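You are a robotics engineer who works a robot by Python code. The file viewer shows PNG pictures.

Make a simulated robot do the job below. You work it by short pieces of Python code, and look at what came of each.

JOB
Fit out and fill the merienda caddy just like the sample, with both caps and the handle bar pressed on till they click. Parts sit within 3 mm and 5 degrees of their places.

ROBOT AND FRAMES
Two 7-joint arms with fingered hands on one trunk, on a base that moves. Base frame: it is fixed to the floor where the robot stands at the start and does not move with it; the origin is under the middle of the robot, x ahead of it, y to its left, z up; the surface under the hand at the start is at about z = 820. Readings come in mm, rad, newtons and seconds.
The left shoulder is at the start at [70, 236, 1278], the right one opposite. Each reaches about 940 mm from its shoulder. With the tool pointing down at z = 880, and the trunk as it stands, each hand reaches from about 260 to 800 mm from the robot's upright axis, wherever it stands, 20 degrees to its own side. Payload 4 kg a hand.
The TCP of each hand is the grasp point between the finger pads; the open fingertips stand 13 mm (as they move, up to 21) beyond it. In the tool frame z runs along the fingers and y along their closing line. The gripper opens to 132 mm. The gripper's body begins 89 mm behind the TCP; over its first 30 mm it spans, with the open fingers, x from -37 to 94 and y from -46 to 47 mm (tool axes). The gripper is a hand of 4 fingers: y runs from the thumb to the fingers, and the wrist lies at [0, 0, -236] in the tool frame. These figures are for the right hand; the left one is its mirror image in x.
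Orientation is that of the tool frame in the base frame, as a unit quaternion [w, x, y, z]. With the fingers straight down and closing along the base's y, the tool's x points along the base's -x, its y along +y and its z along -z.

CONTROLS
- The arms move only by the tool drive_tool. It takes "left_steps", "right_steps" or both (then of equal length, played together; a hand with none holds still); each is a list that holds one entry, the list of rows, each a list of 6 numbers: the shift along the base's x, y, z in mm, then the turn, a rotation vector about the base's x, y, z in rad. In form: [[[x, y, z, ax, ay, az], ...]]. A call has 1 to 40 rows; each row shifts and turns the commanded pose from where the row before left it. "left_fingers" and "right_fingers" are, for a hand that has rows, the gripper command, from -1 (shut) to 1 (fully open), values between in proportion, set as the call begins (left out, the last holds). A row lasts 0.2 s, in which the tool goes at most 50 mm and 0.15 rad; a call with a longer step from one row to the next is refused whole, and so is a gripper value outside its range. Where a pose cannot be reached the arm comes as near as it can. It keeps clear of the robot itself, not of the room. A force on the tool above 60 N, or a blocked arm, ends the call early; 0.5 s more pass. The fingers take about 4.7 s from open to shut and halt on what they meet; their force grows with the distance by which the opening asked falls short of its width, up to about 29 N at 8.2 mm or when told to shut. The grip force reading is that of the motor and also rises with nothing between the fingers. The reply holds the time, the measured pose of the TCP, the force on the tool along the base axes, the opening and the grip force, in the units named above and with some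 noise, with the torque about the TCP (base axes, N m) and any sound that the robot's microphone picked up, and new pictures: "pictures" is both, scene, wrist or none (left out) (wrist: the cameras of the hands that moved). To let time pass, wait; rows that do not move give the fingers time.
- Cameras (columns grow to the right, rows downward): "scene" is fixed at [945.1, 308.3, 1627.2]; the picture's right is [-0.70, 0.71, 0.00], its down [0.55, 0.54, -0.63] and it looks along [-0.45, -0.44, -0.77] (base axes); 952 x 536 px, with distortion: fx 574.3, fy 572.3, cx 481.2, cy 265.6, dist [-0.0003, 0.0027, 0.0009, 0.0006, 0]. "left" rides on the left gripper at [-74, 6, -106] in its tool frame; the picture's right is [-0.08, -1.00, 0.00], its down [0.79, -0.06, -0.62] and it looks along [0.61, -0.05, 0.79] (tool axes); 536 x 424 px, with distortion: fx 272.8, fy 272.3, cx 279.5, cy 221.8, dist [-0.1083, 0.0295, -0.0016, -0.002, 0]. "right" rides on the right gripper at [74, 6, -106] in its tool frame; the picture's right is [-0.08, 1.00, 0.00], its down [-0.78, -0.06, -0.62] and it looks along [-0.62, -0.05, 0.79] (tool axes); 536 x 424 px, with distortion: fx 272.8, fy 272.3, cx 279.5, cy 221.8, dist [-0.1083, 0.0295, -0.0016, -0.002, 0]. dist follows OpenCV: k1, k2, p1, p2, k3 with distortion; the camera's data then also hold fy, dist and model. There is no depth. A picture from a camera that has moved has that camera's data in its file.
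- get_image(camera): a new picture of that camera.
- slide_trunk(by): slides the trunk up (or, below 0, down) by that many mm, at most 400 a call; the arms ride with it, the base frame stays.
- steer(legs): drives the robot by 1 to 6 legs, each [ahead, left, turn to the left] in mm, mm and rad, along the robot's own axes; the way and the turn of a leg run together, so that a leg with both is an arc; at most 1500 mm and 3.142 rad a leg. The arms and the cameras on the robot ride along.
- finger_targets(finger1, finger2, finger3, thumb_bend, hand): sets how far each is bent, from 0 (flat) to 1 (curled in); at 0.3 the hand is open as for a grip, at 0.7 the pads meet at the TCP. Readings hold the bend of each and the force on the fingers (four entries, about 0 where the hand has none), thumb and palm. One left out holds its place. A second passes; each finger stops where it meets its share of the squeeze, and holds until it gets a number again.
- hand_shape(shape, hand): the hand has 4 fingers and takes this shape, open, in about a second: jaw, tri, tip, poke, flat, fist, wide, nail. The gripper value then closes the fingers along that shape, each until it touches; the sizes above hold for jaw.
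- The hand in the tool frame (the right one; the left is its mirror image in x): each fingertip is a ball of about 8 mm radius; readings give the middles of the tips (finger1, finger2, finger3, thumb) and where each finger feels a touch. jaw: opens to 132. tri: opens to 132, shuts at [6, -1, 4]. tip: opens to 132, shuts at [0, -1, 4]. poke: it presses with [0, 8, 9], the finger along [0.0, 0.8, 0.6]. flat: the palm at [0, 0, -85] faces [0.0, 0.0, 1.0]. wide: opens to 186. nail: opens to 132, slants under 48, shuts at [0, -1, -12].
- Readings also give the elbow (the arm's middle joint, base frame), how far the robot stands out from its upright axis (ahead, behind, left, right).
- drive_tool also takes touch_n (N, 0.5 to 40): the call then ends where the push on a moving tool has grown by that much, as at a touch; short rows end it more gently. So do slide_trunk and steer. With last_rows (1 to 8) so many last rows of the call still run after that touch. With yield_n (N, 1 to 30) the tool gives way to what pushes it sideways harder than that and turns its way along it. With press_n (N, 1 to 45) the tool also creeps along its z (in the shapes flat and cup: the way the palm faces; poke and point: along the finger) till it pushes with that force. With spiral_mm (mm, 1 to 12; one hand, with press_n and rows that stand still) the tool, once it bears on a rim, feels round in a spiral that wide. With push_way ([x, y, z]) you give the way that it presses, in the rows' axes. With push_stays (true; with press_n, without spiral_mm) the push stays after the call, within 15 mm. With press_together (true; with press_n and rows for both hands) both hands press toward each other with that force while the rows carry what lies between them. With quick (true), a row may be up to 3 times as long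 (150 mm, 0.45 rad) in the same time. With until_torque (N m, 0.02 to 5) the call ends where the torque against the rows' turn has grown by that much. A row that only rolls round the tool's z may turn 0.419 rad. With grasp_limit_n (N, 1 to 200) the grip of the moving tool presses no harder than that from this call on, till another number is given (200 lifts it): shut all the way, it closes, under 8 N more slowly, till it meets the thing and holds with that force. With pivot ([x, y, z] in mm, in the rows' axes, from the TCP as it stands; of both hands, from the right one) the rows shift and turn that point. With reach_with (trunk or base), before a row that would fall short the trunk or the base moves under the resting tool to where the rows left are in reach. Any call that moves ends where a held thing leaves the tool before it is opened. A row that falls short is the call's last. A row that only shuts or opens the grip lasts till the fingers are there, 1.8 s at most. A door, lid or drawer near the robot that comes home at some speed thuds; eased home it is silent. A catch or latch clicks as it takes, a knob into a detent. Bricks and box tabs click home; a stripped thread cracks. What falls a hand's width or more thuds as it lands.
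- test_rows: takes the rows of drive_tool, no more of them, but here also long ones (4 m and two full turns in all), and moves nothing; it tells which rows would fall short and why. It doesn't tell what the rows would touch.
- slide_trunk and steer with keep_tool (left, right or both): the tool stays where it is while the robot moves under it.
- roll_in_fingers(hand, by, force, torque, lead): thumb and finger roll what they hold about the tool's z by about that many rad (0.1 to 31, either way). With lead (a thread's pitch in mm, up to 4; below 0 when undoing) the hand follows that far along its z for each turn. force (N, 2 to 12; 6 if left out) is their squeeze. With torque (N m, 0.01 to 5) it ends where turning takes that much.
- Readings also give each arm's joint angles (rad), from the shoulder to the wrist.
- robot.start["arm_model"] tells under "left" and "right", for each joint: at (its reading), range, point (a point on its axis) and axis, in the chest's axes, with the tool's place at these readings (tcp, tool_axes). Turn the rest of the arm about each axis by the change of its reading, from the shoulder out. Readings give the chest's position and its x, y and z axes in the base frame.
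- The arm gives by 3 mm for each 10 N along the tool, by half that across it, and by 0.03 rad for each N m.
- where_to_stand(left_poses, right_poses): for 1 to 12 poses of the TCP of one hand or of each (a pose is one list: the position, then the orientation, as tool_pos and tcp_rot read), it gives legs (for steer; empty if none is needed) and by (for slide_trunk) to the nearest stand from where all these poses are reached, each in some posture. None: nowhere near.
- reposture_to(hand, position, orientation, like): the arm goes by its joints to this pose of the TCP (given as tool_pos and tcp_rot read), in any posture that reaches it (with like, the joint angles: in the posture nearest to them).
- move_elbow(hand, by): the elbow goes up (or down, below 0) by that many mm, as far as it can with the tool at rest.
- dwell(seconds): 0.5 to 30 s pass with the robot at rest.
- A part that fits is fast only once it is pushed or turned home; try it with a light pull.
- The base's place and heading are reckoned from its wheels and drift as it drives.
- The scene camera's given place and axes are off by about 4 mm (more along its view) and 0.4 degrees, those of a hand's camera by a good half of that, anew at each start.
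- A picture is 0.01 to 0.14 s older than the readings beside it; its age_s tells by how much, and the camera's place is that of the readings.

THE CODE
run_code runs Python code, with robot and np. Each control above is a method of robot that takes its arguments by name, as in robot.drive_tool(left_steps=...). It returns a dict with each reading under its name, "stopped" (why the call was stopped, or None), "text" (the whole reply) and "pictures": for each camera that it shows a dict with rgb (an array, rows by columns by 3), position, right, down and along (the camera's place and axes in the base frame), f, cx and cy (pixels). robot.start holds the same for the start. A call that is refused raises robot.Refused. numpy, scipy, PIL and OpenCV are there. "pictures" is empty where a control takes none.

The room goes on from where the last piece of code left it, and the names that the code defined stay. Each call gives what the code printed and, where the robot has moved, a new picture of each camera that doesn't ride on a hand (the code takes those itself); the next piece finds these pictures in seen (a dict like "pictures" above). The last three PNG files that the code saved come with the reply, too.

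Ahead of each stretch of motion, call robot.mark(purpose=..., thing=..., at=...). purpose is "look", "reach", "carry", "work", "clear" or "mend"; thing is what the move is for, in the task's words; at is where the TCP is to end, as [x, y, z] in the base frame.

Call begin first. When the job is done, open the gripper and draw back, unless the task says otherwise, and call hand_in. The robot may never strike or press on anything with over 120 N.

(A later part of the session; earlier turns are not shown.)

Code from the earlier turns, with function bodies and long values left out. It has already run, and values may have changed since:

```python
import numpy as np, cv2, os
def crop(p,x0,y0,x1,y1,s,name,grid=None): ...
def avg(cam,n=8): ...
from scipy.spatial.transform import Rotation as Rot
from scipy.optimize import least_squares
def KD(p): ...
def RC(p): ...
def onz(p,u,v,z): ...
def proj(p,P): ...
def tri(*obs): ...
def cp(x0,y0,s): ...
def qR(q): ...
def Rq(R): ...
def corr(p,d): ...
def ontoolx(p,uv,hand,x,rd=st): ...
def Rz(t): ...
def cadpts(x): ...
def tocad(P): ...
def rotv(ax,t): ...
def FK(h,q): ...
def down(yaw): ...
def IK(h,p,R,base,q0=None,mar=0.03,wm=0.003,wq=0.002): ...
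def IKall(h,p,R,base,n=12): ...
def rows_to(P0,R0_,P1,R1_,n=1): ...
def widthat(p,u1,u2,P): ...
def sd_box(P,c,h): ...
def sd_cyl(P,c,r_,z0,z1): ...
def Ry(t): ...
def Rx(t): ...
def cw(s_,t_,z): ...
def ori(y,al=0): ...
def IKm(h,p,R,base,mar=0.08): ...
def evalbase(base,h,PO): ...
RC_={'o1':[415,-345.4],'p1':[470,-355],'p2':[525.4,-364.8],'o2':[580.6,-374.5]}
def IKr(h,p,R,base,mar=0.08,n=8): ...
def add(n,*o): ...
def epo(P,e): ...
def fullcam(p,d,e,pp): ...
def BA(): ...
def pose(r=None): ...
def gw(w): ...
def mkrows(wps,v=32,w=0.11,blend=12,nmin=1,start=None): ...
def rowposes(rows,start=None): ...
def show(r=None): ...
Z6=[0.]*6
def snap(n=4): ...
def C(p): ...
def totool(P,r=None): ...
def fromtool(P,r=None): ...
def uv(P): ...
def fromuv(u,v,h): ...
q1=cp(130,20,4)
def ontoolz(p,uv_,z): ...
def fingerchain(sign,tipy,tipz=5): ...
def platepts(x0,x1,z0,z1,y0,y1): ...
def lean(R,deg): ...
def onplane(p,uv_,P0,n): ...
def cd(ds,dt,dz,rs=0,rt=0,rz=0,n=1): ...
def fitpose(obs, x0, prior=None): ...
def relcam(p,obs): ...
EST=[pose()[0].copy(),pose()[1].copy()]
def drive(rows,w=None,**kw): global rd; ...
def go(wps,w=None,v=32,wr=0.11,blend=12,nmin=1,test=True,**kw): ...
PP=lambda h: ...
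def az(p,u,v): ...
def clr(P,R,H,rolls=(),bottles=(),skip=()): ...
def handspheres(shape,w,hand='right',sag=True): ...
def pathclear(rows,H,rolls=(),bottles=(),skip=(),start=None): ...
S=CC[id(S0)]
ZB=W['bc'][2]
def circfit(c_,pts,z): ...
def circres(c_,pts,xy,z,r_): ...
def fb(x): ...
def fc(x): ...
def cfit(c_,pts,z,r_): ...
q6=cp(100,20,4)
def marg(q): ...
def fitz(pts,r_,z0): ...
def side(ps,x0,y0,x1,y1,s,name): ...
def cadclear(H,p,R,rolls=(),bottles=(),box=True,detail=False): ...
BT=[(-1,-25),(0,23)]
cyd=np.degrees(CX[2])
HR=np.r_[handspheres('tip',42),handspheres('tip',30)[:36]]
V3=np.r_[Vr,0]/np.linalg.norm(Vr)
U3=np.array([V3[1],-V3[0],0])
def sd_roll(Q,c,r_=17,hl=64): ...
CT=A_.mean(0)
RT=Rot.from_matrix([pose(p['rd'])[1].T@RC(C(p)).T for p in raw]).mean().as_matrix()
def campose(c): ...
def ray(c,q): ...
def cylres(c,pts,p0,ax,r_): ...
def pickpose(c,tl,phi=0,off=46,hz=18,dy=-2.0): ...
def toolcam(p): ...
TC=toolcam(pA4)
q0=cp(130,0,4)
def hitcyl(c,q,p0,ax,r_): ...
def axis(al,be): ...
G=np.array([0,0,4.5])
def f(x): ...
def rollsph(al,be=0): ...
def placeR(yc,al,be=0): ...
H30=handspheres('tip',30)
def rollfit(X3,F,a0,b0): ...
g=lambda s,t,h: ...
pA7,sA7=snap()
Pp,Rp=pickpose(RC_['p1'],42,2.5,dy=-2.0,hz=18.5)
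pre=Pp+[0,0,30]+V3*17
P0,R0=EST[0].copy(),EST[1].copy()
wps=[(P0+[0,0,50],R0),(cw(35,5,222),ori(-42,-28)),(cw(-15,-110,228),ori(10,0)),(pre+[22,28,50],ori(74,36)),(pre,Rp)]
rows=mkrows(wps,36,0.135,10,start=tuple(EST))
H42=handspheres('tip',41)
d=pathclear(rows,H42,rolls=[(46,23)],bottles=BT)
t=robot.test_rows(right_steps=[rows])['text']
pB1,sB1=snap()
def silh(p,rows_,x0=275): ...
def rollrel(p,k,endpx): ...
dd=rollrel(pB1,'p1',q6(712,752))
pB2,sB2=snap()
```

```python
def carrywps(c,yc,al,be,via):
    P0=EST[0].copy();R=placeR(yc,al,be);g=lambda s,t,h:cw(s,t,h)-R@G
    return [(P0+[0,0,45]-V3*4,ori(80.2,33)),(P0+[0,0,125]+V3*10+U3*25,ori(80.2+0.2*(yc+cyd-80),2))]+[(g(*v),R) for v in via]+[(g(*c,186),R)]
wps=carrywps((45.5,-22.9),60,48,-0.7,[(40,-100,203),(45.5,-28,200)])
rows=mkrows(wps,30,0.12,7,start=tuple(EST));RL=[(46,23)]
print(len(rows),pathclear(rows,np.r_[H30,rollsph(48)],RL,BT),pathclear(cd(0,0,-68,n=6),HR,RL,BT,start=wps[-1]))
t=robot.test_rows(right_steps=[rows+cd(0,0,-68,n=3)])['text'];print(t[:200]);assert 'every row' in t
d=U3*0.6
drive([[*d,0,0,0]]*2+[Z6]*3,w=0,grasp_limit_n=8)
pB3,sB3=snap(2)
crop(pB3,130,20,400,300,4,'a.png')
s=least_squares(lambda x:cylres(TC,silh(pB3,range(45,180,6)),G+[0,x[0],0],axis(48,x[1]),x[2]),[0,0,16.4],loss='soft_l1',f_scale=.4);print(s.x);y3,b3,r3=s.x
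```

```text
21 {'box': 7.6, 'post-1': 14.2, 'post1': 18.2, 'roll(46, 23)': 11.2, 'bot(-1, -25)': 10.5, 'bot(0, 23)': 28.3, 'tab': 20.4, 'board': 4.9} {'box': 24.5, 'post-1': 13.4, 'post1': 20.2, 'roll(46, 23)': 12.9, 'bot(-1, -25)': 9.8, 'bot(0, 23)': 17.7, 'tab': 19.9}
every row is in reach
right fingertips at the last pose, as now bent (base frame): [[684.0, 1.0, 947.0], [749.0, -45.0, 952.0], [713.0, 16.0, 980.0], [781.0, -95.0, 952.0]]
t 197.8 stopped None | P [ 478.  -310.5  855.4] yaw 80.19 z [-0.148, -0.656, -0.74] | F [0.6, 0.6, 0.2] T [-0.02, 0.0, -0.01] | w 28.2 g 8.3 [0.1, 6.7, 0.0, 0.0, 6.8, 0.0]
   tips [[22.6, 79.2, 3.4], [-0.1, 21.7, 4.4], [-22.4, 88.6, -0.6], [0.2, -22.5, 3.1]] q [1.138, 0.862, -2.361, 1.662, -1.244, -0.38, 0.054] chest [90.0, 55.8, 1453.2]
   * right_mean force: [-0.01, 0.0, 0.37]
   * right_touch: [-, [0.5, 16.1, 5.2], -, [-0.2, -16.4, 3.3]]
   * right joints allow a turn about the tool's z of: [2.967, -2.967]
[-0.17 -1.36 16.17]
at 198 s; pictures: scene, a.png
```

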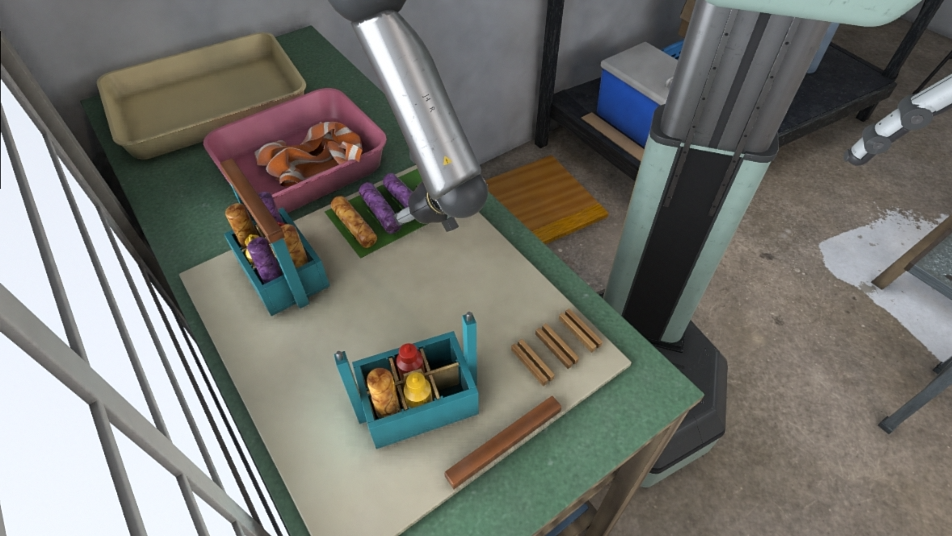

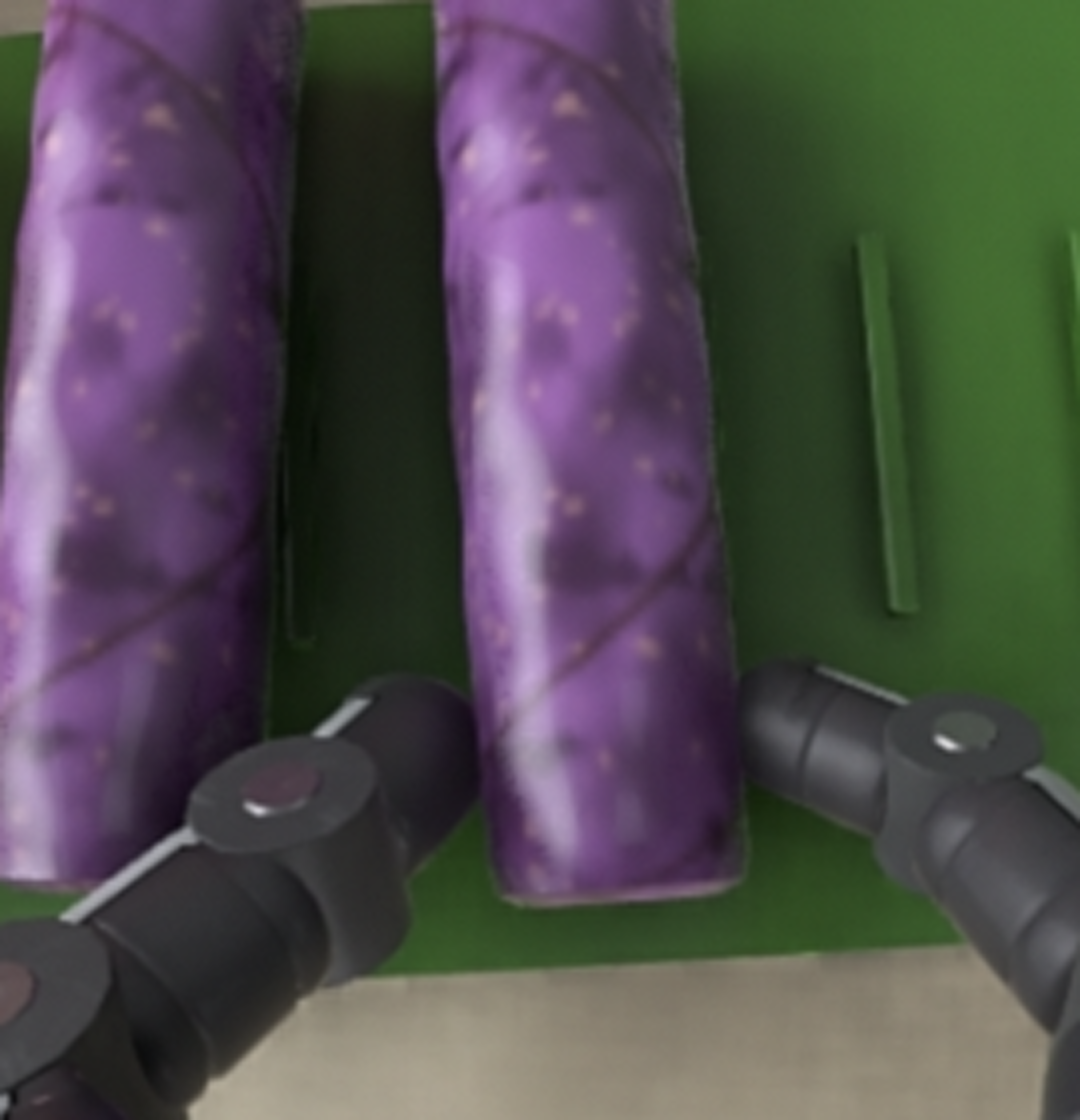

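```python
F3=[(568,104),(581,216),(572,505),(645,465),(646,645),(607,68),(624,323)]
X3=np.array([hitcyl(TC,q1(*q),G+[0,y3,0],axis(48,b3),r3) for q in F3])-G
robot.mark(purpose='carry',thing='purple roll',at=[float(x) for x in cw(46,-23,122)])
wps=carrywps((45.5,-22.9),60,47.8,b3,[(40,-100,203),(45.5,-28,200)])
go(wps,v=30,wr=0.12,blend=7)
pB5,sB5=snap()
crop(pB5,130,20,400,300,4,'a.png');crop(sB5,305,260,475,440,6,'b.png');crop(pB5,130,0,400,130,4,'c.png')
```

```text
t 202.9 stopped None | P [ 762.7  -71.9 1023.4] yaw 34.01 z [0.601, 0.43, -0.674] | F [0.3, 0.1, -1.2] T [0.01, 0.0, 0.0] | w 28.1 g 8.4 [0.1, 6.6, 0.0, 0.1, 6.8, 0.0]
   tips [[22.5, 77.7, 3.7], [-0.1, 21.7, 4.4], [-22.4, 88.6, -0.6], [0.2, -22.5, 3.1]] q [1.414, 1.443, -2.199, 1.927, 0.049, -0.354, -0.007] chest [89.0, 54.3, 1452.3]
   * right_touch: [-, [-0.2, 16.3, 5.0], -, [-0.1, -15.6, 2.5]]
   * right joints allow a turn about the tool's z of: [2.967, -2.967]
at 203 s; pictures: scene, a.png, b.png, c.png
```

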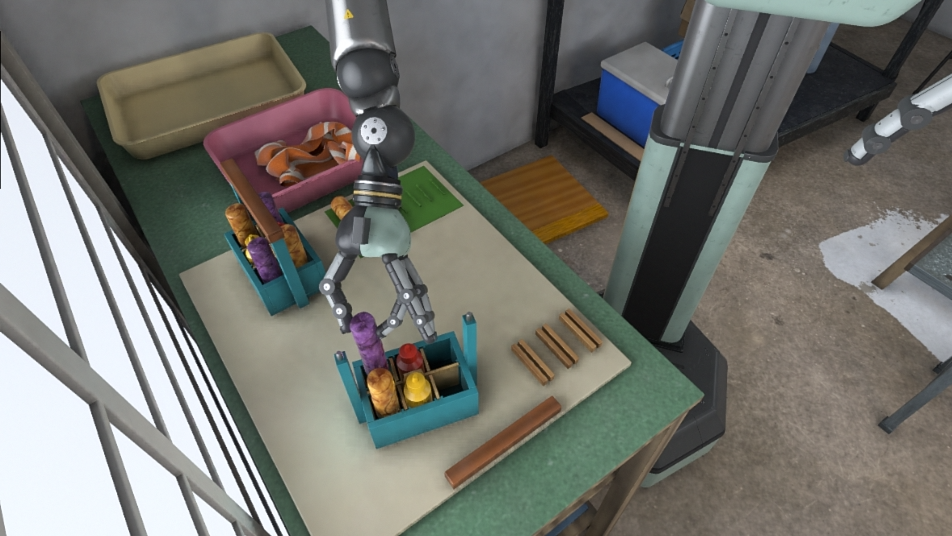

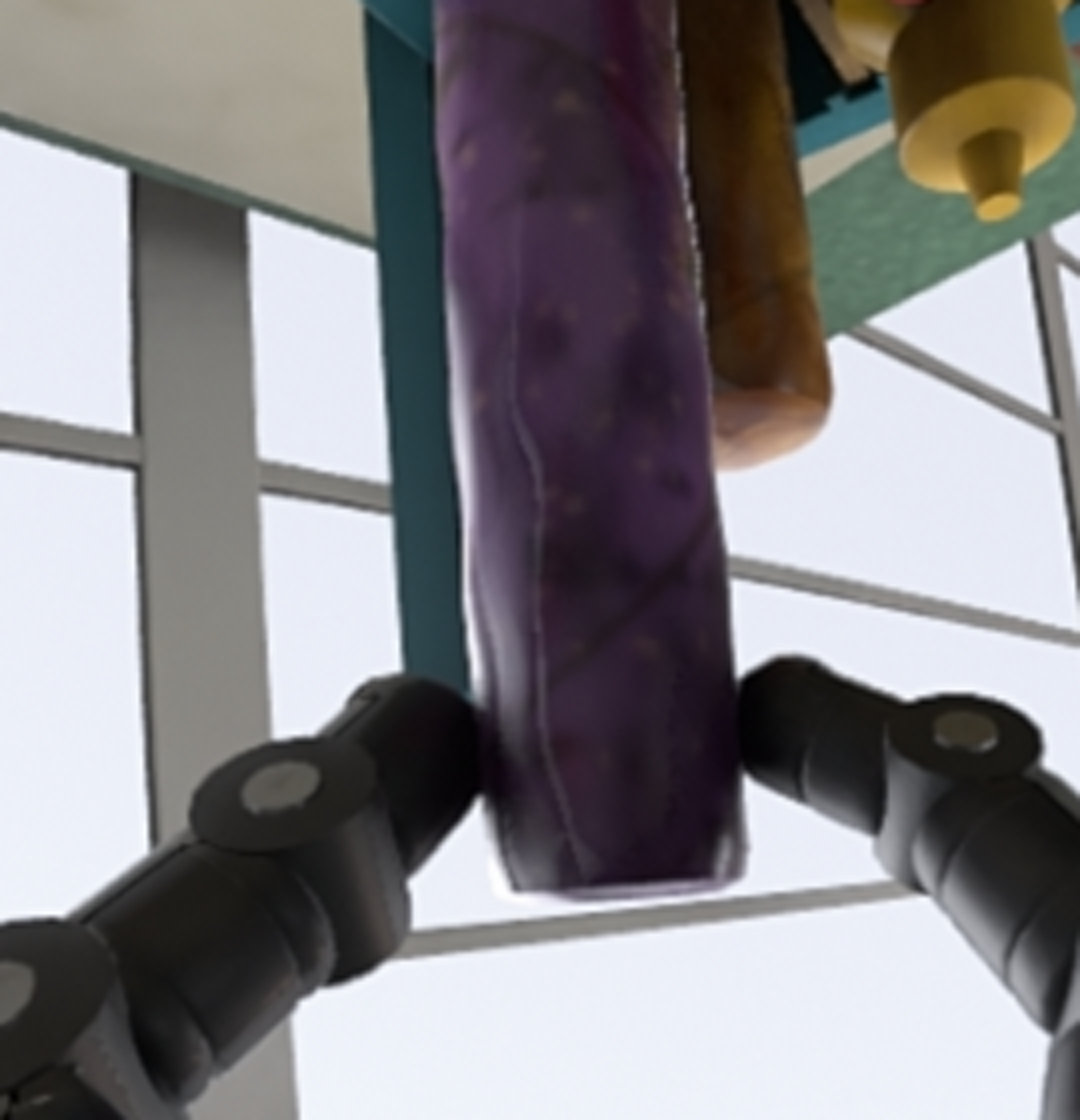

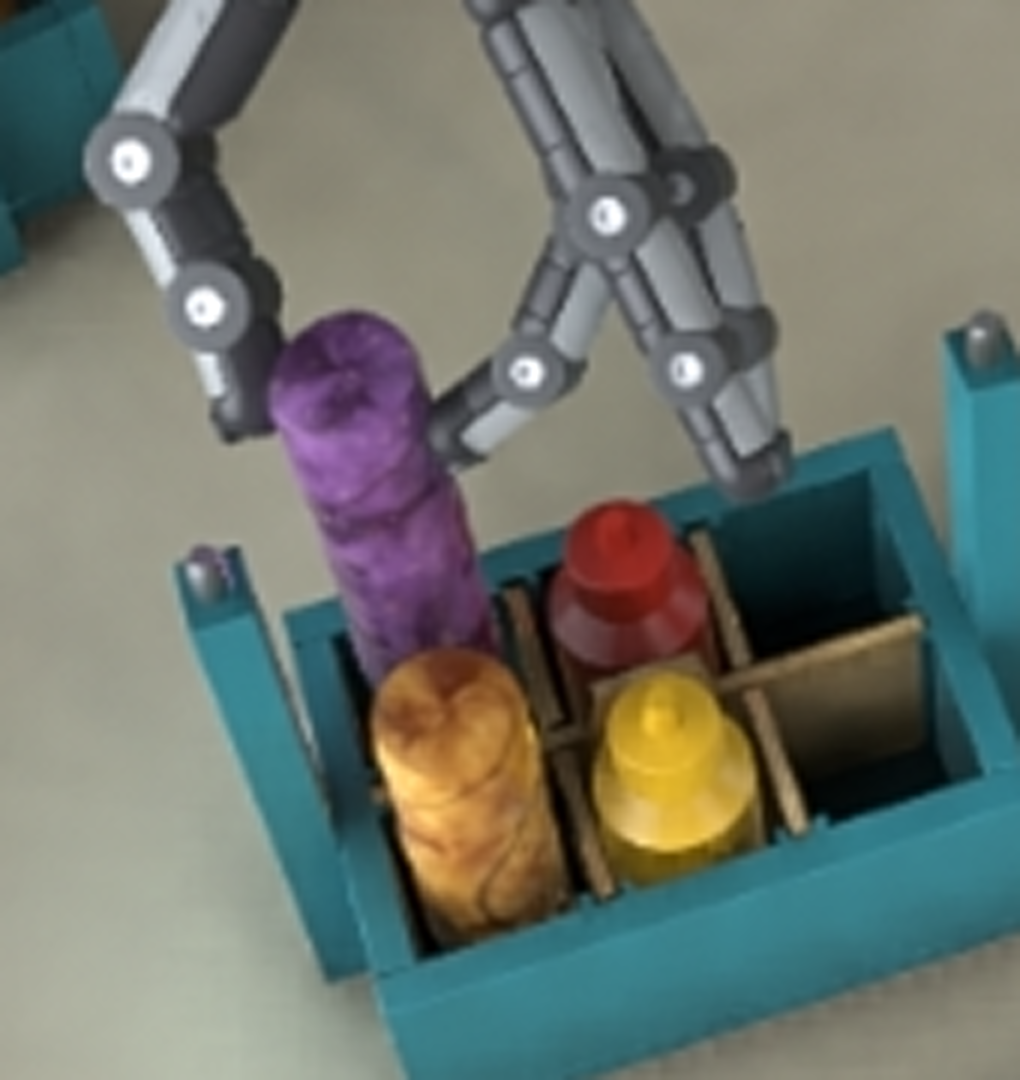

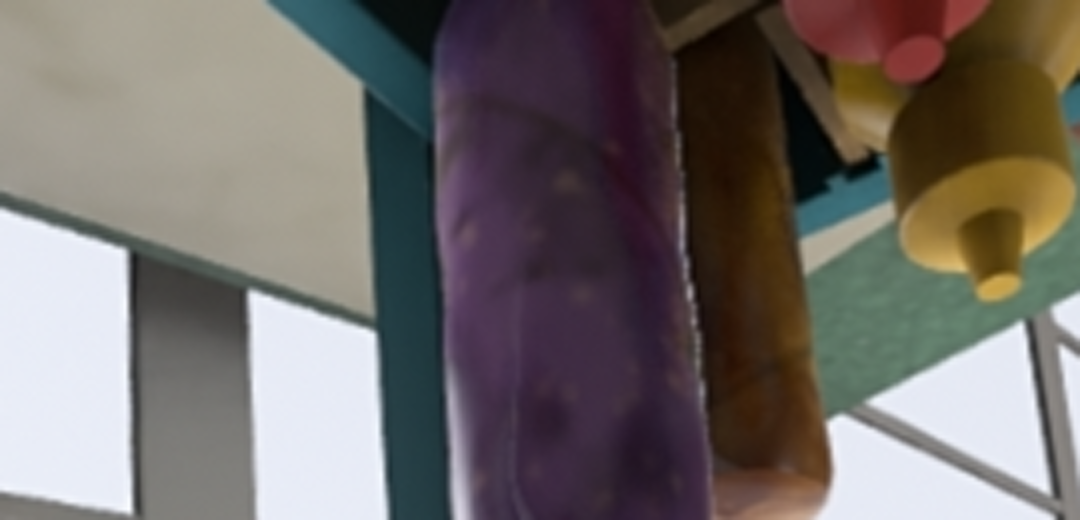

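```python
al,be,e=rollfit(X3,[q1(*q) for q in [(568,102),(582,214),(573,503),(645,462),(646,643),(607,67),(625,321)]],48,b3);print(al,be,e)
c_=relcam(pB5,[(cw(-0.9,-25.3,112),q0(915,58))])
Pc,Rc=campose(c_)
print('rim',tocad(onz(c_,*q0(270,0),ZB+69.8)),tocad(onz(c_,*q0(430,142),ZB+69.8)),tocad(onz(c_,*q0(800,238),ZB+69.8)),tocad(onz(c_,*q0(998,287),ZB+112)))
ft=tocad(Pc+Rc@(G+107*axis(al,be)));print('grip',tocad(Pc+Rc@G),'foot',ft,'EST',tocad(EST[0]+EST[1]@G))
sw=cp(305,260,6)
print('top',cfit(S,[sw(*q) for q in [(270,385),(290,338),(350,311),(400,330),(420,370),(395,425),(335,445),(285,425)]],ZB+204,15.3))
s=least_squares(lambda x:cylres(S,[sw(*q) for q in [(335,600),(365,675),(478,570),(498,640)]],cw(x[0],-23,100),np.array([0,0,1.]),x[1]),[46,16]);print('scene s low',s.x)
print('orange top',cfit(S,[sw(*q) for q in [(372,720),(395,672),(450,648),(505,668),(527,710),(500,760),(440,778),(390,760)]],ZB+137,15.5))
```

```text
47.907704421477405 -1.3715514790006875 0.5354889874707425
relcam shift [ 0.67 -0.35 -0.25] [ 0.01 -0.09 -0.08] res 0.08171505110135513
rim [ 77.17 -42.7   69.8 ] [78.3  -8.84 69.8 ] [40.42 53.22 69.8 ] [  1.95  23.14 112.  ]
grip [ 46.97 -23.5  186.56] foot [ 46.28 -23.56  79.56] EST [ 45.71 -23.05 185.92]
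top [ 47.17 -19.78 204.  ]
scene s low [46.54 15.78]
orange top [ 45.69  24.18 137.  ]
at 203 s; pictures: none, as the robot has not moved
```

```python
rows=cd(-0.4,0,-3)+cd(0,0,-57,n=11)+cd(0,0,-15,n=6)
drive(rows,touch_n=2.5)
print(tocad(pose()[0]+pose()[1]@G))
pB7,sB7=snap()
crop(pB7,130,0,400,280,4,'a.png');crop(sB7,305,260,475,440,6,'b.png')
```

```text
t 207.2 stopped stopped in row 18 (right hand): the force on the tool changed by as much as was asked; the commanded pose now lies on the row's line, as far along as the tool got | P [762.8 -70.3 953.5] yaw 34.01 z [0.601, 0.43, -0.674] | F [-0.3, -0.5, 1.6] T [-0.02, 0.0, -0.02] | w 27.9 g 8.0 [0.1, 7.1, 0.1, 0.1, 6.9, 0.0]
   tips [[22.5, 77.7, 3.7], [-0.1, 21.7, 4.4], [-22.4, 88.6, -0.6], [0.2, -22.5, 3.1]] q [1.148, 1.292, -2.122, 1.751, 0.241, -0.33, -0.017] chest [89.6, 56.3, 1454.5]
   * right_touch: [-, [0.4, 16.2, 4.6], -, [-0.2, -14.3, 2.4]]
   * right joints allow a turn about the tool's z of: [3.142, -2.967]
   * stopped in row 18 (right hand): the force on the tool changed by as much as was asked; the commanded pose now lies on the row's line, as far along as the tool got
[ 45.58 -21.93 115.84]
at 207 s; pictures: scene, a.png, b.png
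```

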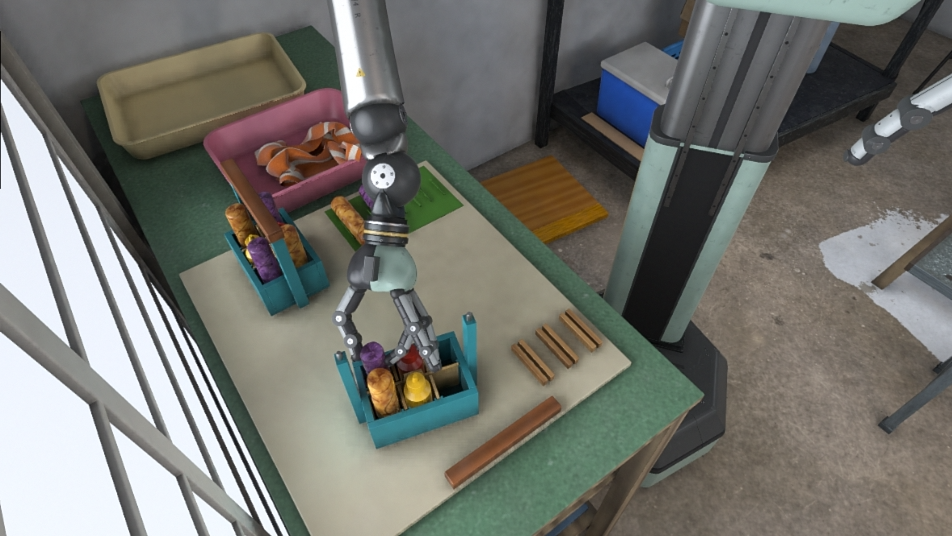

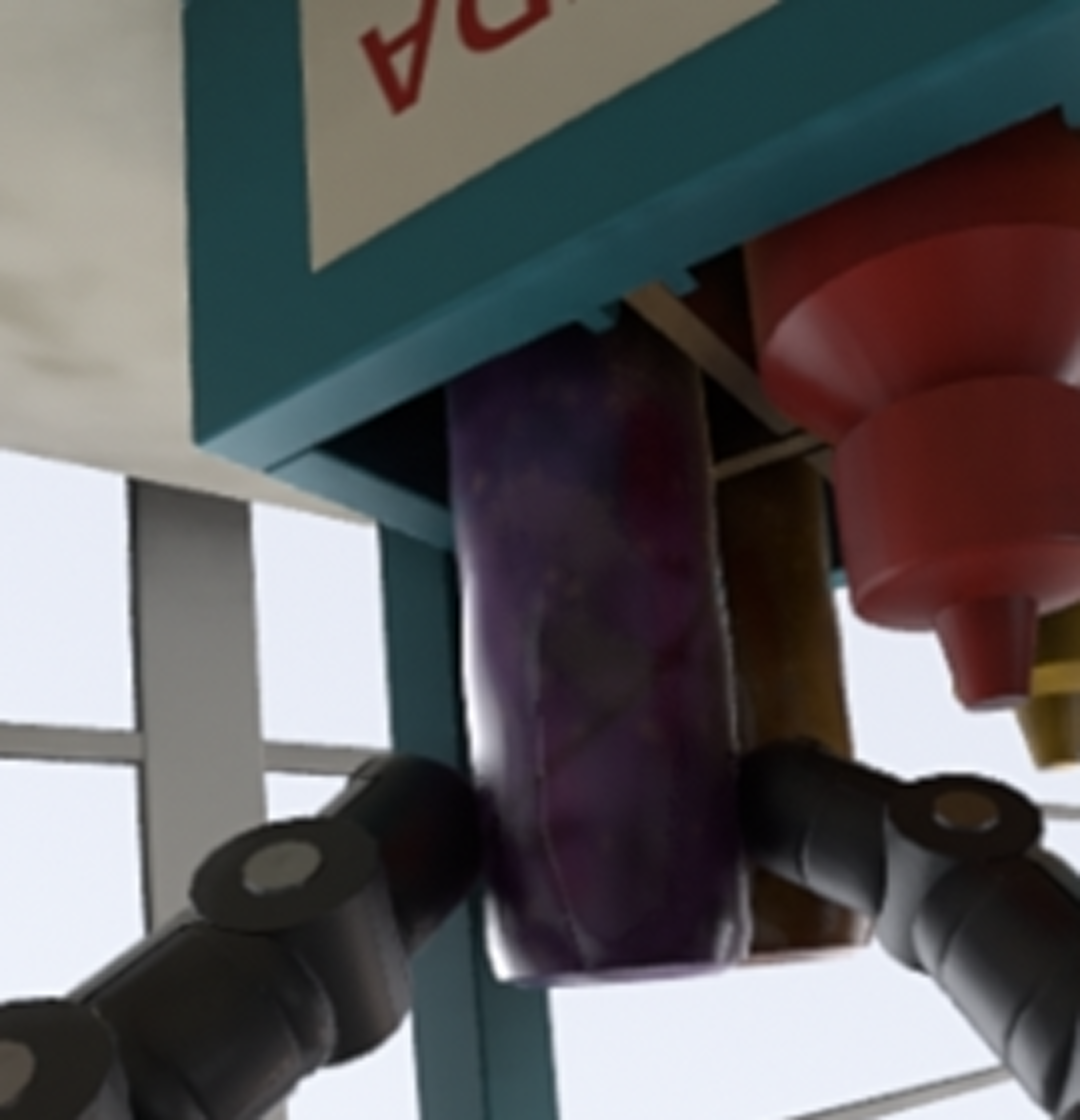

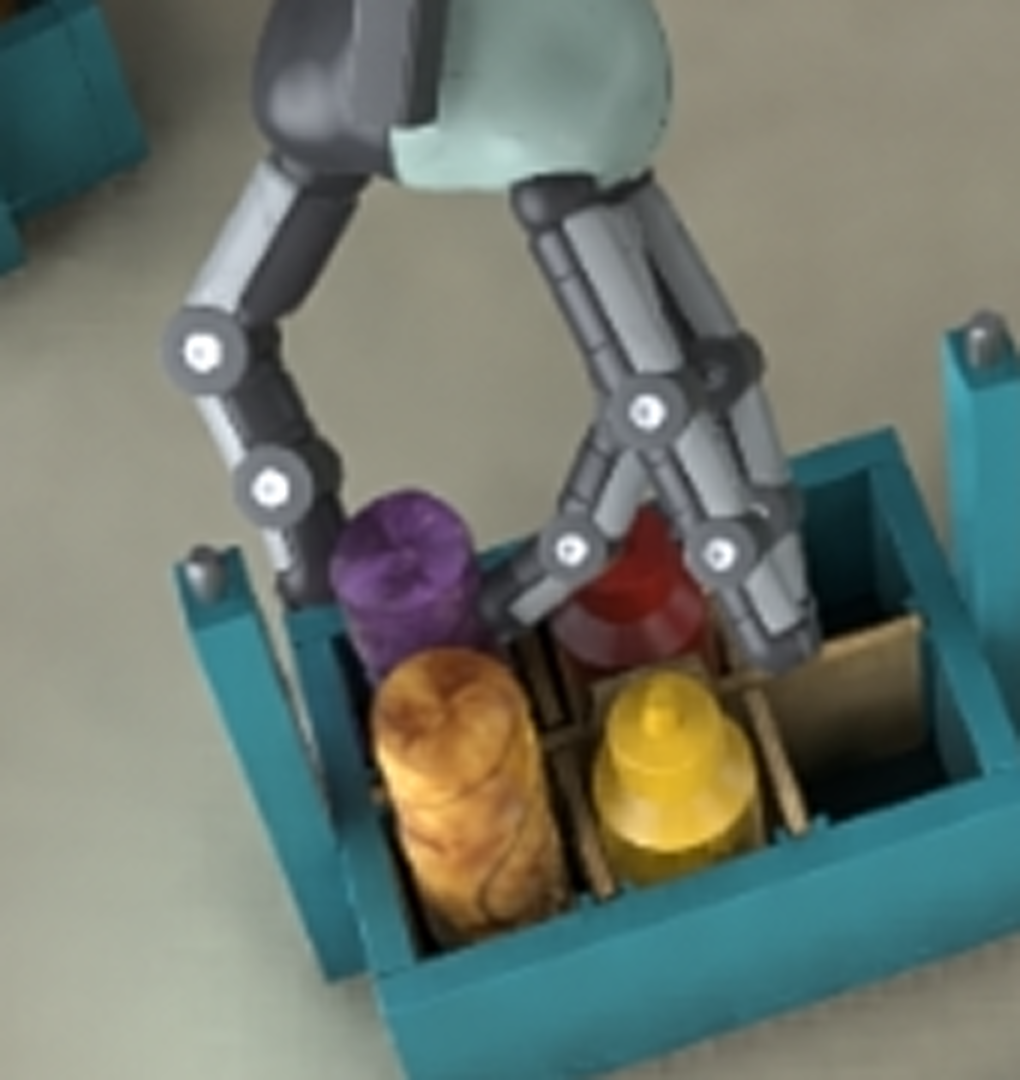

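```python
c_=C(pB3);pts=[q1(*q) for q in [(44,20),(30,160),(14,280),(2,390),(303,20),(296,160),(284,300),(272,450),(268,600),(265,700)]]
pts1=silh(pB3,range(45,180,6))
for k,pp in (('p1',pts1),('p2',pts)):
    s=least_squares(lambda x:cylres(c_,pp,np.r_[RC_[k],ZB+17.5]+46*V3+U3*x[0],Rz(x[1])@V3,x[2]),[0,0,16.4]);print(k,s.x[0],np.degrees(s.x[1]),s.x[2])
def pickpose(c,tl,phi=0,off=46,hz=18,dy=-2.0,dyaw=0):
    R=Rz(np.radians(dyaw))@Rot.from_rotvec(V3*np.radians(phi)).as_matrix()@ori(80.2,tl)
    return np.r_[c,ZB+hz]+off*V3-R@[0,dy,4.7],R
Pp,Rp=pickpose(RC_['p2'],40,0,dy=-3.0,hz=19,off=48,dyaw=-1.5)
pre=Pp+[0,0,30]+V3*17+U3*1.5
P0,R0=EST[0].copy(),EST[1].copy()
wps=[(P0+[0,0,42]-R0[:,2]*14,R0),(cw(20,-120,190),ori(44,-22)),(pre+[18,28,50],ori(74,33)),(pre,Rp)]
rows=mkrows(wps,36,0.135,8,start=tuple(EST));RL=[(46,23),(46,-23)]
d=pathclear(rows,H42,rolls=RL,bottles=BT);print(len(rows),d)
t=robot.test_rows(right_steps=[rows])['text'];print(t[:300])
assert 'every row' in t and min(v for k,v in d.items() if 'roll' not in k)>6
robot.mark(purpose='clear',thing='purple roll',at=[float(x) for x in P0])
drive([Z6],w=40)
robot.mark(purpose='reach',thing='purple roll',at=[float(x) for x in Pp])
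go(wps,v=36,wr=0.135,blend=8)
pC1,sC1=snap()
crop(pC1,100,20,370,300,4,'a.png');crop(sC1,325,280,495,460,6,'c.png')
```

```text
p1 0.2951086027620758 1.1764318041916444 16.310736860658388
p2 3.8077348443007013 -4.513497912144838 16.268546388735068
17 {'box': 29.7, 'post-1': 7.6, 'post1': 21.9, 'roll(46, 23)': 13.6, 'roll(46, -23)': 2.7, 'bot(-1, -25)': 13.2, 'bot(0, 23)': 19.1, 'tab': 24.2, 'board': 27.2}
every row is in reach
right fingertips at the last pose, as now bent (base frame): [[453.0, -304.0, 898.0], [511.0, -298.0, 883.0], [451.0, -265.0, 872.0], [556.0, -306.0, 884.0]]
t 208.7 stopped None | P [762.6 -70.4 953.1] yaw 34.01 z [0.601, 0.43, -0.674] | F [0.1, -0.3, 0.4] T [-0.01, 0.03, 0.0] | w 39.1 g 0.2 [0.0, 0.0, 0.0, 0.0, 0.0, 0.1]
   tips [[23.3, 95.1, -5.5], [-0.8, 27.9, 5.1], [-22.6, 93.7, -4.0], [0.4, -28.6, 4.2]] q [1.147, 1.292, -2.122, 1.749, 0.241, -0.33, -0.016] chest [89.6, 56.3, 1454.5]
   * right_mean force: [-0.11, -0.02, 0.84]
   * right joints allow a turn about the tool's z of: [3.142, -2.967]
t 212.6 stopped None | P [ 531.2 -297.2  888.4] yaw 78.98 z [-0.125, -0.629, -0.767] | F [-0.5, 0.2, -0.7] T [-0.03, -0.02, 0.0] | w 39.3 g 0.1 [0.1, 0.0, 0.0, 0.1, 0.0, 0.0]
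   tips [[23.2, 99.8, -9.6], [-0.8, 27.9, 5.1], [-22.7, 102.8, -12.2], [0.4, -28.6, 4.2]] q [1.182, 0.962, -2.201, 1.656, -1.36, -0.4, -0.026] chest [90.1, 57.8, 1453.3]
   * right joints allow a turn about the tool's z of: [2.967, -2.967]
at 213 s; pictures: scene, a.png, c.png
```

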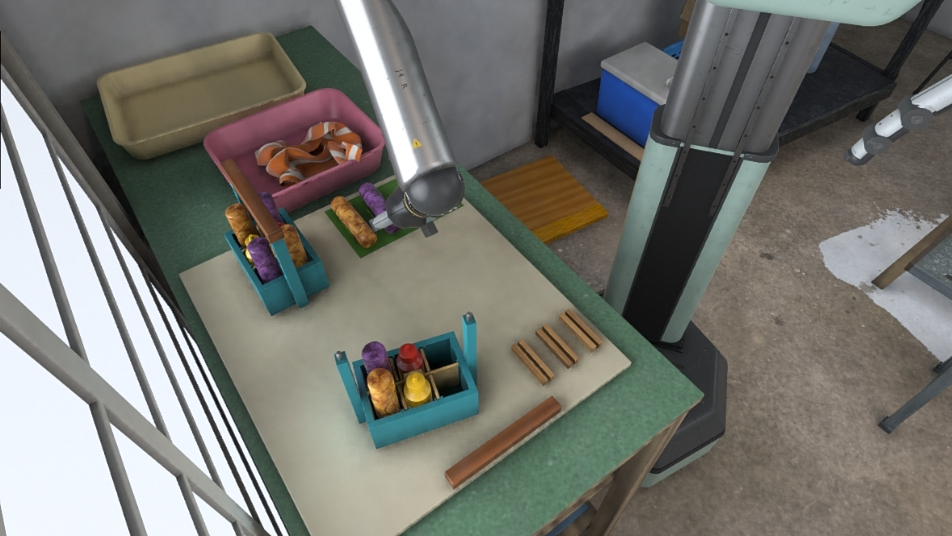

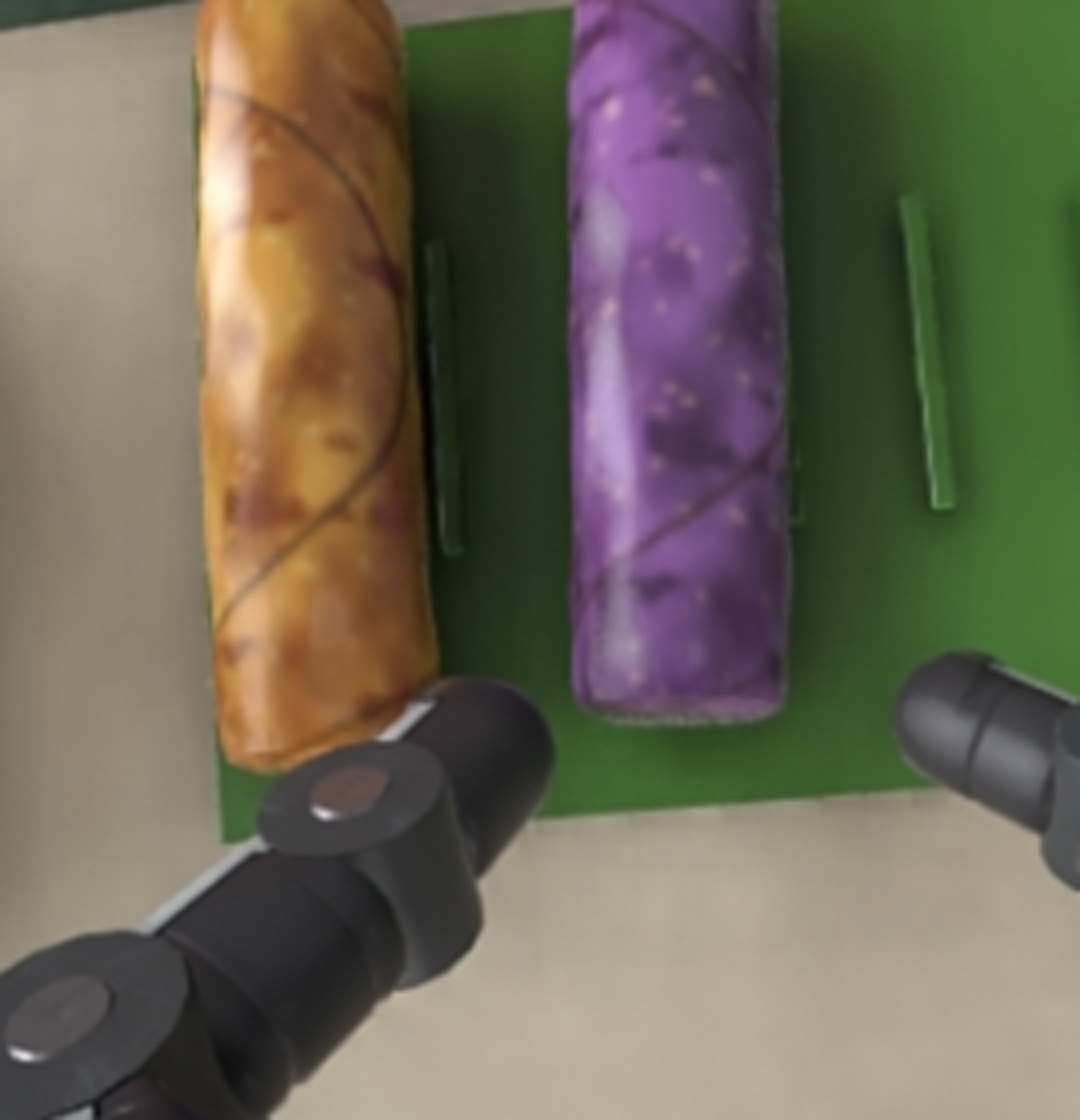

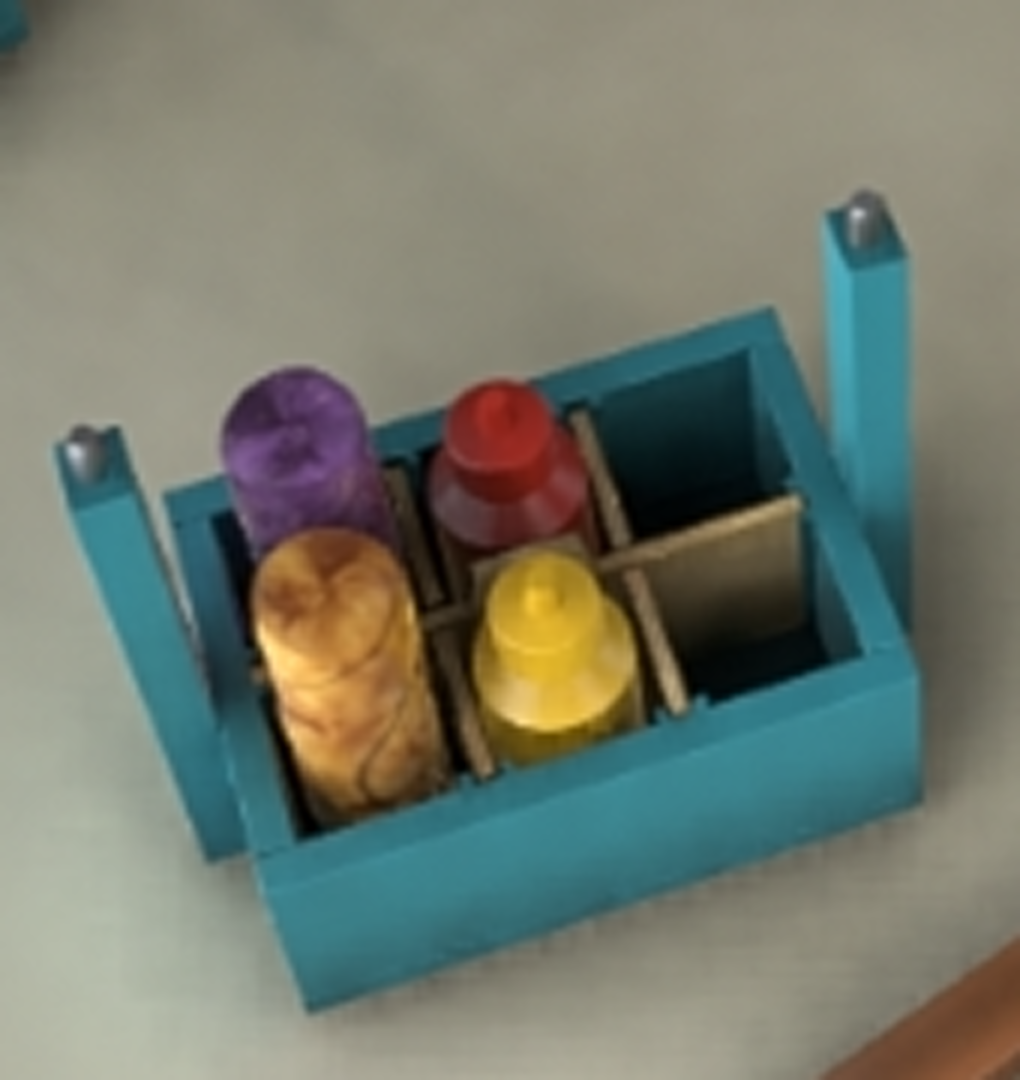

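```python
c=dict(TC);P,R=EST;c['position']=P+R@CT;c['right'],c['down'],c['along']=(R@RT).T
fit={}
for k,pp,e in (('p2',silh(pC1,range(30,180,6)),q6(680,712)),('o2',[q6(*q) for q in [(196,60),(197,200),(202,360),(205,520),(217,700),(405,60),(413,200),(421,360),(428,520),(438,660)]],q6(300,762))):
    c0=np.r_[RC_[k],ZB+17.5]+46*V3
    s=least_squares(lambda x:cylres(c,pp,c0+U3*x[0]+[0,0,x[2]],Rz(x[1])@V3,16.3),[0,0,0.]);s2=least_squares(lambda x:cylres(c,pp,c0+U3*x[0],Rz(x[1])@V3,x[2]),[0,0,16.3])
    dv=(onz(c,*e,ZB+18)-c0)@V3-17
    print(k,s.x,s2.x,np.degrees(s2.x[1]),dv);ax=Rz(s2.x[1])@V3;fit[k]=(c0+U3*s2.x[0]+ax*dv,ax)
def sdr(Q,k):
    p0,ax=fit[k];d=Q-(p0-45.5*ax);a=d@ax;rr=np.linalg.norm(d-np.outer(a,ax),axis=1)
    e=np.c_[rr-16.5,np.abs(a)-62.5];return np.minimum(e.max(1),0)+np.linalg.norm(np.maximum(e,0),axis=1)
def pp2(k,tl,phi,dy,dh,do,dyaw=0):
    p0,ax=fit[k];yaw=np.degrees(np.arctan2(ax[1],ax[0]))+dyaw
    R=Rot.from_rotvec(ax*np.radians(phi)).as_matrix()@ori(yaw,tl);return p0+ax*do+[0,0,dh]-R@[0,dy,4.7],R
Hn=handspheres('tip',37.6,sag=False);Hn[12:18,3]=9
for tl in (25,30,35,40):
    for phi in (0,-2,-4):
        P,R=pp2('p2',tl,phi,-2.6,2,2);Q=Hn[:,:3]@R.T+P
        print(tl,phi,'own %.1f nb %.1f'%((sdr(Q,'p2')-Hn[:,3]).min(),(sdr(Q,'o2')-Hn[:,3]).min()),'spare open %.1f sag %.1f'%((P+R@[-22.7,102.8,-12.2])[2]-ZB-8,(P+R@[-22.7,88,-0.6])[2]-ZB-8))
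```

```text
p2 [ 0.89 -0.07  4.58] [ 1.25 -0.07 16.77] -3.9845193059610593 -4.04353738769006
o2 [-0.67 -0.01  2.49] [ 0.33 -0.01 16.55] -0.35022000597974967 -1.361093794792886
25 0 own 0.8 nb 1.7 spare open 17.2 sag 6.7
25 -2 own 0.9 nb 2.3 spare open 13.5 sag 3.6
25 -4 own 1.0 nb 3.0 spare open 9.9 sag 0.4
30 0 own 0.8 nb 1.4 spare open 14.8 sag 4.7
30 -2 own 0.9 nb 2.2 spare open 11.1 sag 1.6
30 -4 own 1.0 nb 2.8 spare open 7.4 sag -1.6
35 0 own 0.8 nb 0.8 spare open 12.3 sag 2.8
35 -2 own 0.9 nb 1.9 spare open 8.6 sag -0.3
35 -4 own 1.0 nb 2.6 spare open 5.0 sag -3.5
40 0 own 0.8 nb 0.1 spare open 9.9 sag 1.0
40 -2 own 0.9 nb 1.3 spare open 6.2 sag -2.2
40 -4 own 1.0 nb 2.4 spare open 2.5 sag -5.3
at 213 s; pictures: none, as the robot has not moved
```

```python
Pp,Rp=pp2('p2',35,-1,-2.4,1.5,1)
go([(Pp+[0,0,14]+V3*7,Rp),(Pp,Rp)],v=9,wr=0.06,blend=3,touch_n=3)
pC2,sC2=snap()
crop(pC2,130,20,400,300,4,'a.png')
s=least_squares(lambda x:cylres(TC,silh(pC2,range(45,180,6)),G+[0,x[0],0],axis(55,x[1]),x[2]),[0,0,16.4],loss='soft_l1',f_scale=.4);print(s.x)
```

```text
t 215.0 stopped None | P [ 534.5 -323.1  855.8] yaw 76.63 z [-0.118, -0.563, -0.818] | F [-1.3, 0.4, 0.9] T [0.01, -0.05, 0.01] | w 39.3 g 0.0 [0.1, 0.1, 0.1, 0.0, 1.3, 0.1]
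   tips [[23.2, 99.8, -9.6], [-0.8, 27.9, 5.1], [-22.7, 102.8, -12.2], [0.0, -29.0, 2.5]] q [1.124, 1.033, -2.201, 1.595, -1.175, -0.421, -0.143] chest [89.7, 57.6, 1453.3]
   * right_touch: [-, -, -, [-5.1, -43.3, -8.6]]
   * right joints allow a turn about the tool's z of: [3.142, -2.967]
[-0.47 -0.06 16.72]
at 215 s; pictures: scene, a.png
```

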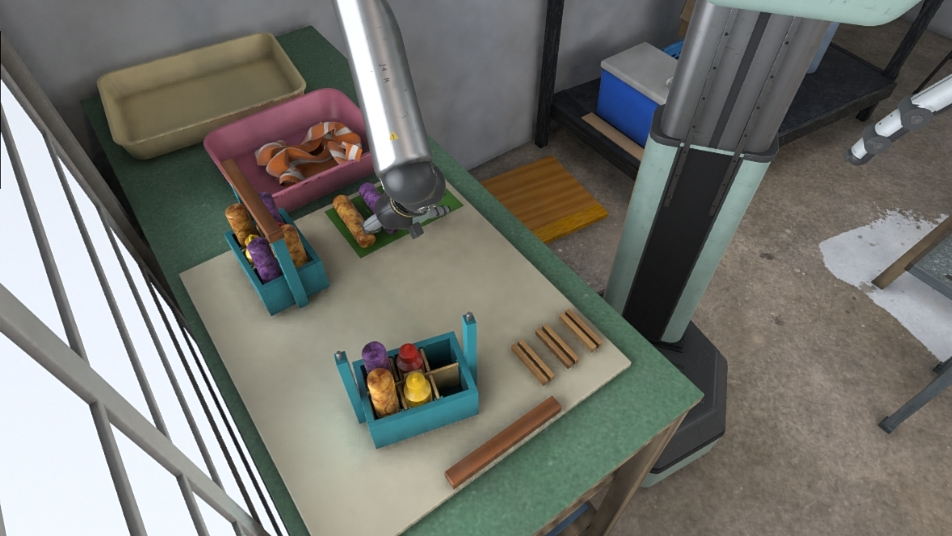

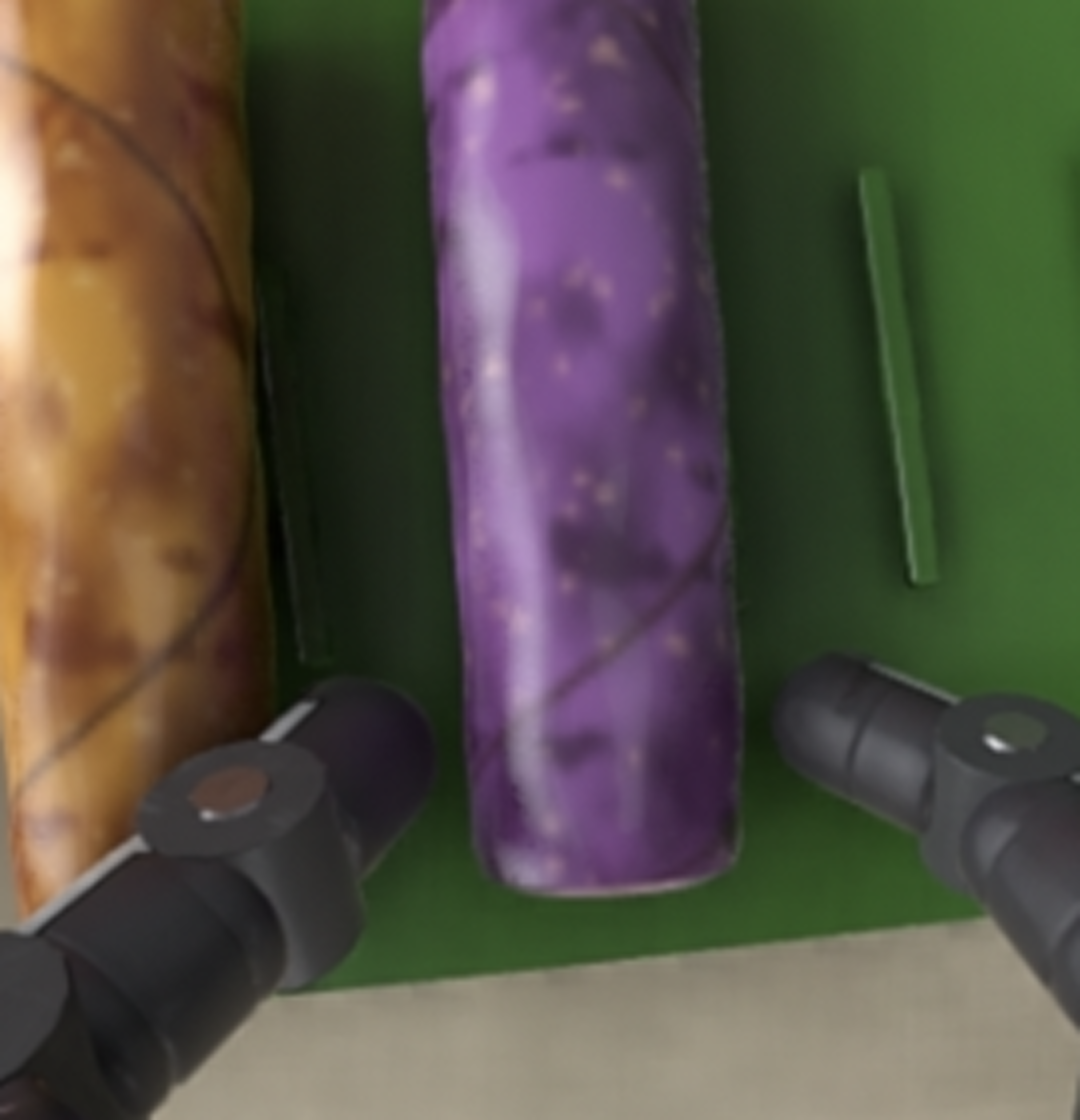

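```python
def carrywps(c,yc,al,be,via):
    P0=EST[0].copy();R=placeR(yc,al,be);g=lambda s,t,h:cw(s,t,h)-R@G
    return [(P0+[0,0,45]-V3*4,EST[1]@Ry(np.radians(-9))),(P0+[0,0,130]+V3*20+U3*12,ori(78+0.25*(yc+cyd-80),90-al-40))]+[(g(*v),R) for v in via]+[(g(*c,186),R)]
via=[(-42,-90,224),(-45,8,222),(-45.8,22.9,208)]
for yc in (26,30,34):
    wps=carrywps((-45.8,22.9),yc,55,-0.5,via)
    rows=mkrows(wps,30,0.12,7,start=tuple(EST))
    print(len(rows),pathclear(rows,np.r_[H30,rollsph(55)],RL,BT),pathclear(cd(0,0,-69,n=6),HR,RL,BT,start=wps[-1]))
    t=robot.test_rows(right_steps=[rows+cd(0,0,-68,n=3)])['text'];print(t[:250].split('\n')[0])
drive([Z6]*4,w=0,grasp_limit_n=8)
pC3,sC3=snap(2)
crop(pC3,130,20,400,300,4,'a.png')
s=least_squares(lambda x:cylres(TC,silh(pC3,range(45,180,6)),G+[0,x[0],0],axis(55,x[1]),x[2]),[0,0,16.4],loss='soft_l1',f_scale=.4);print(s.x);y3,b3,r3=s.x
```

```text
25 {'box': 7.4, 'post-1': 14.1, 'bot(-1, -25)': 21.1, 'bot(0, 23)': 11.2, 'tab': 22.4, 'board': 0.8} {'box': 38.2, 'post-1': 14.4, 'bot(-1, -25)': 20.4, 'bot(0, 23)': 24.4, 'tab': 30.2}
every row is in reach
24 {'box': 7.4, 'post-1': 14.5, 'bot(-1, -25)': 21.0, 'bot(0, 23)': 11.3, 'tab': 22.5, 'board': 0.9} {'box': 38.2, 'post-1': 15.0, 'bot(-1, -25)': 19.5, 'bot(0, 23)': 22.9, 'tab': 29.2}
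every row is in reach
24 {'box': 7.4, 'post-1': 14.5, 'bot(-1, -25)': 21.3, 'bot(0, 23)': 11.4, 'tab': 22.7, 'board': 0.9} {'box': 38.2, 'post-1': 14.3, 'bot(-1, -25)': 18.9, 'bot(0, 23)': 21.4, 'tab': 28.4}
every row is in reach
t 217.0 stopped None | P [ 534.5 -323.1  855.9] yaw 76.53 z [-0.123, -0.562, -0.818] | F [-0.6, 0.9, 1.3] T [0.04, 0.09, 0.04] | w 28.5 g 8.3 [0.1, 6.9, 1.1, 0.0, 6.6, 0.0]
   tips [[23.1, 79.7, 2.9], [-0.3, 20.9, 5.6], [-22.7, 86.4, 1.1], [-0.4, -22.9, 2.0]] q [1.126, 1.033, -2.201, 1.593, -1.175, -0.417, -0.147] chest [89.8, 57.5, 1453.3]
   * right_mean force: [-0.28, 0.22, 0.29]
   * right_touch: [-, [0.0, 15.8, 4.7], [-26.8, 85.9, 5.6], [-0.6, -16.7, 4.2]]
   * right joints allow a turn about the tool's z of: [3.142, -2.967]
[-0.36 -0.22 16.12]
at 217 s; pictures: scene, a.png
```

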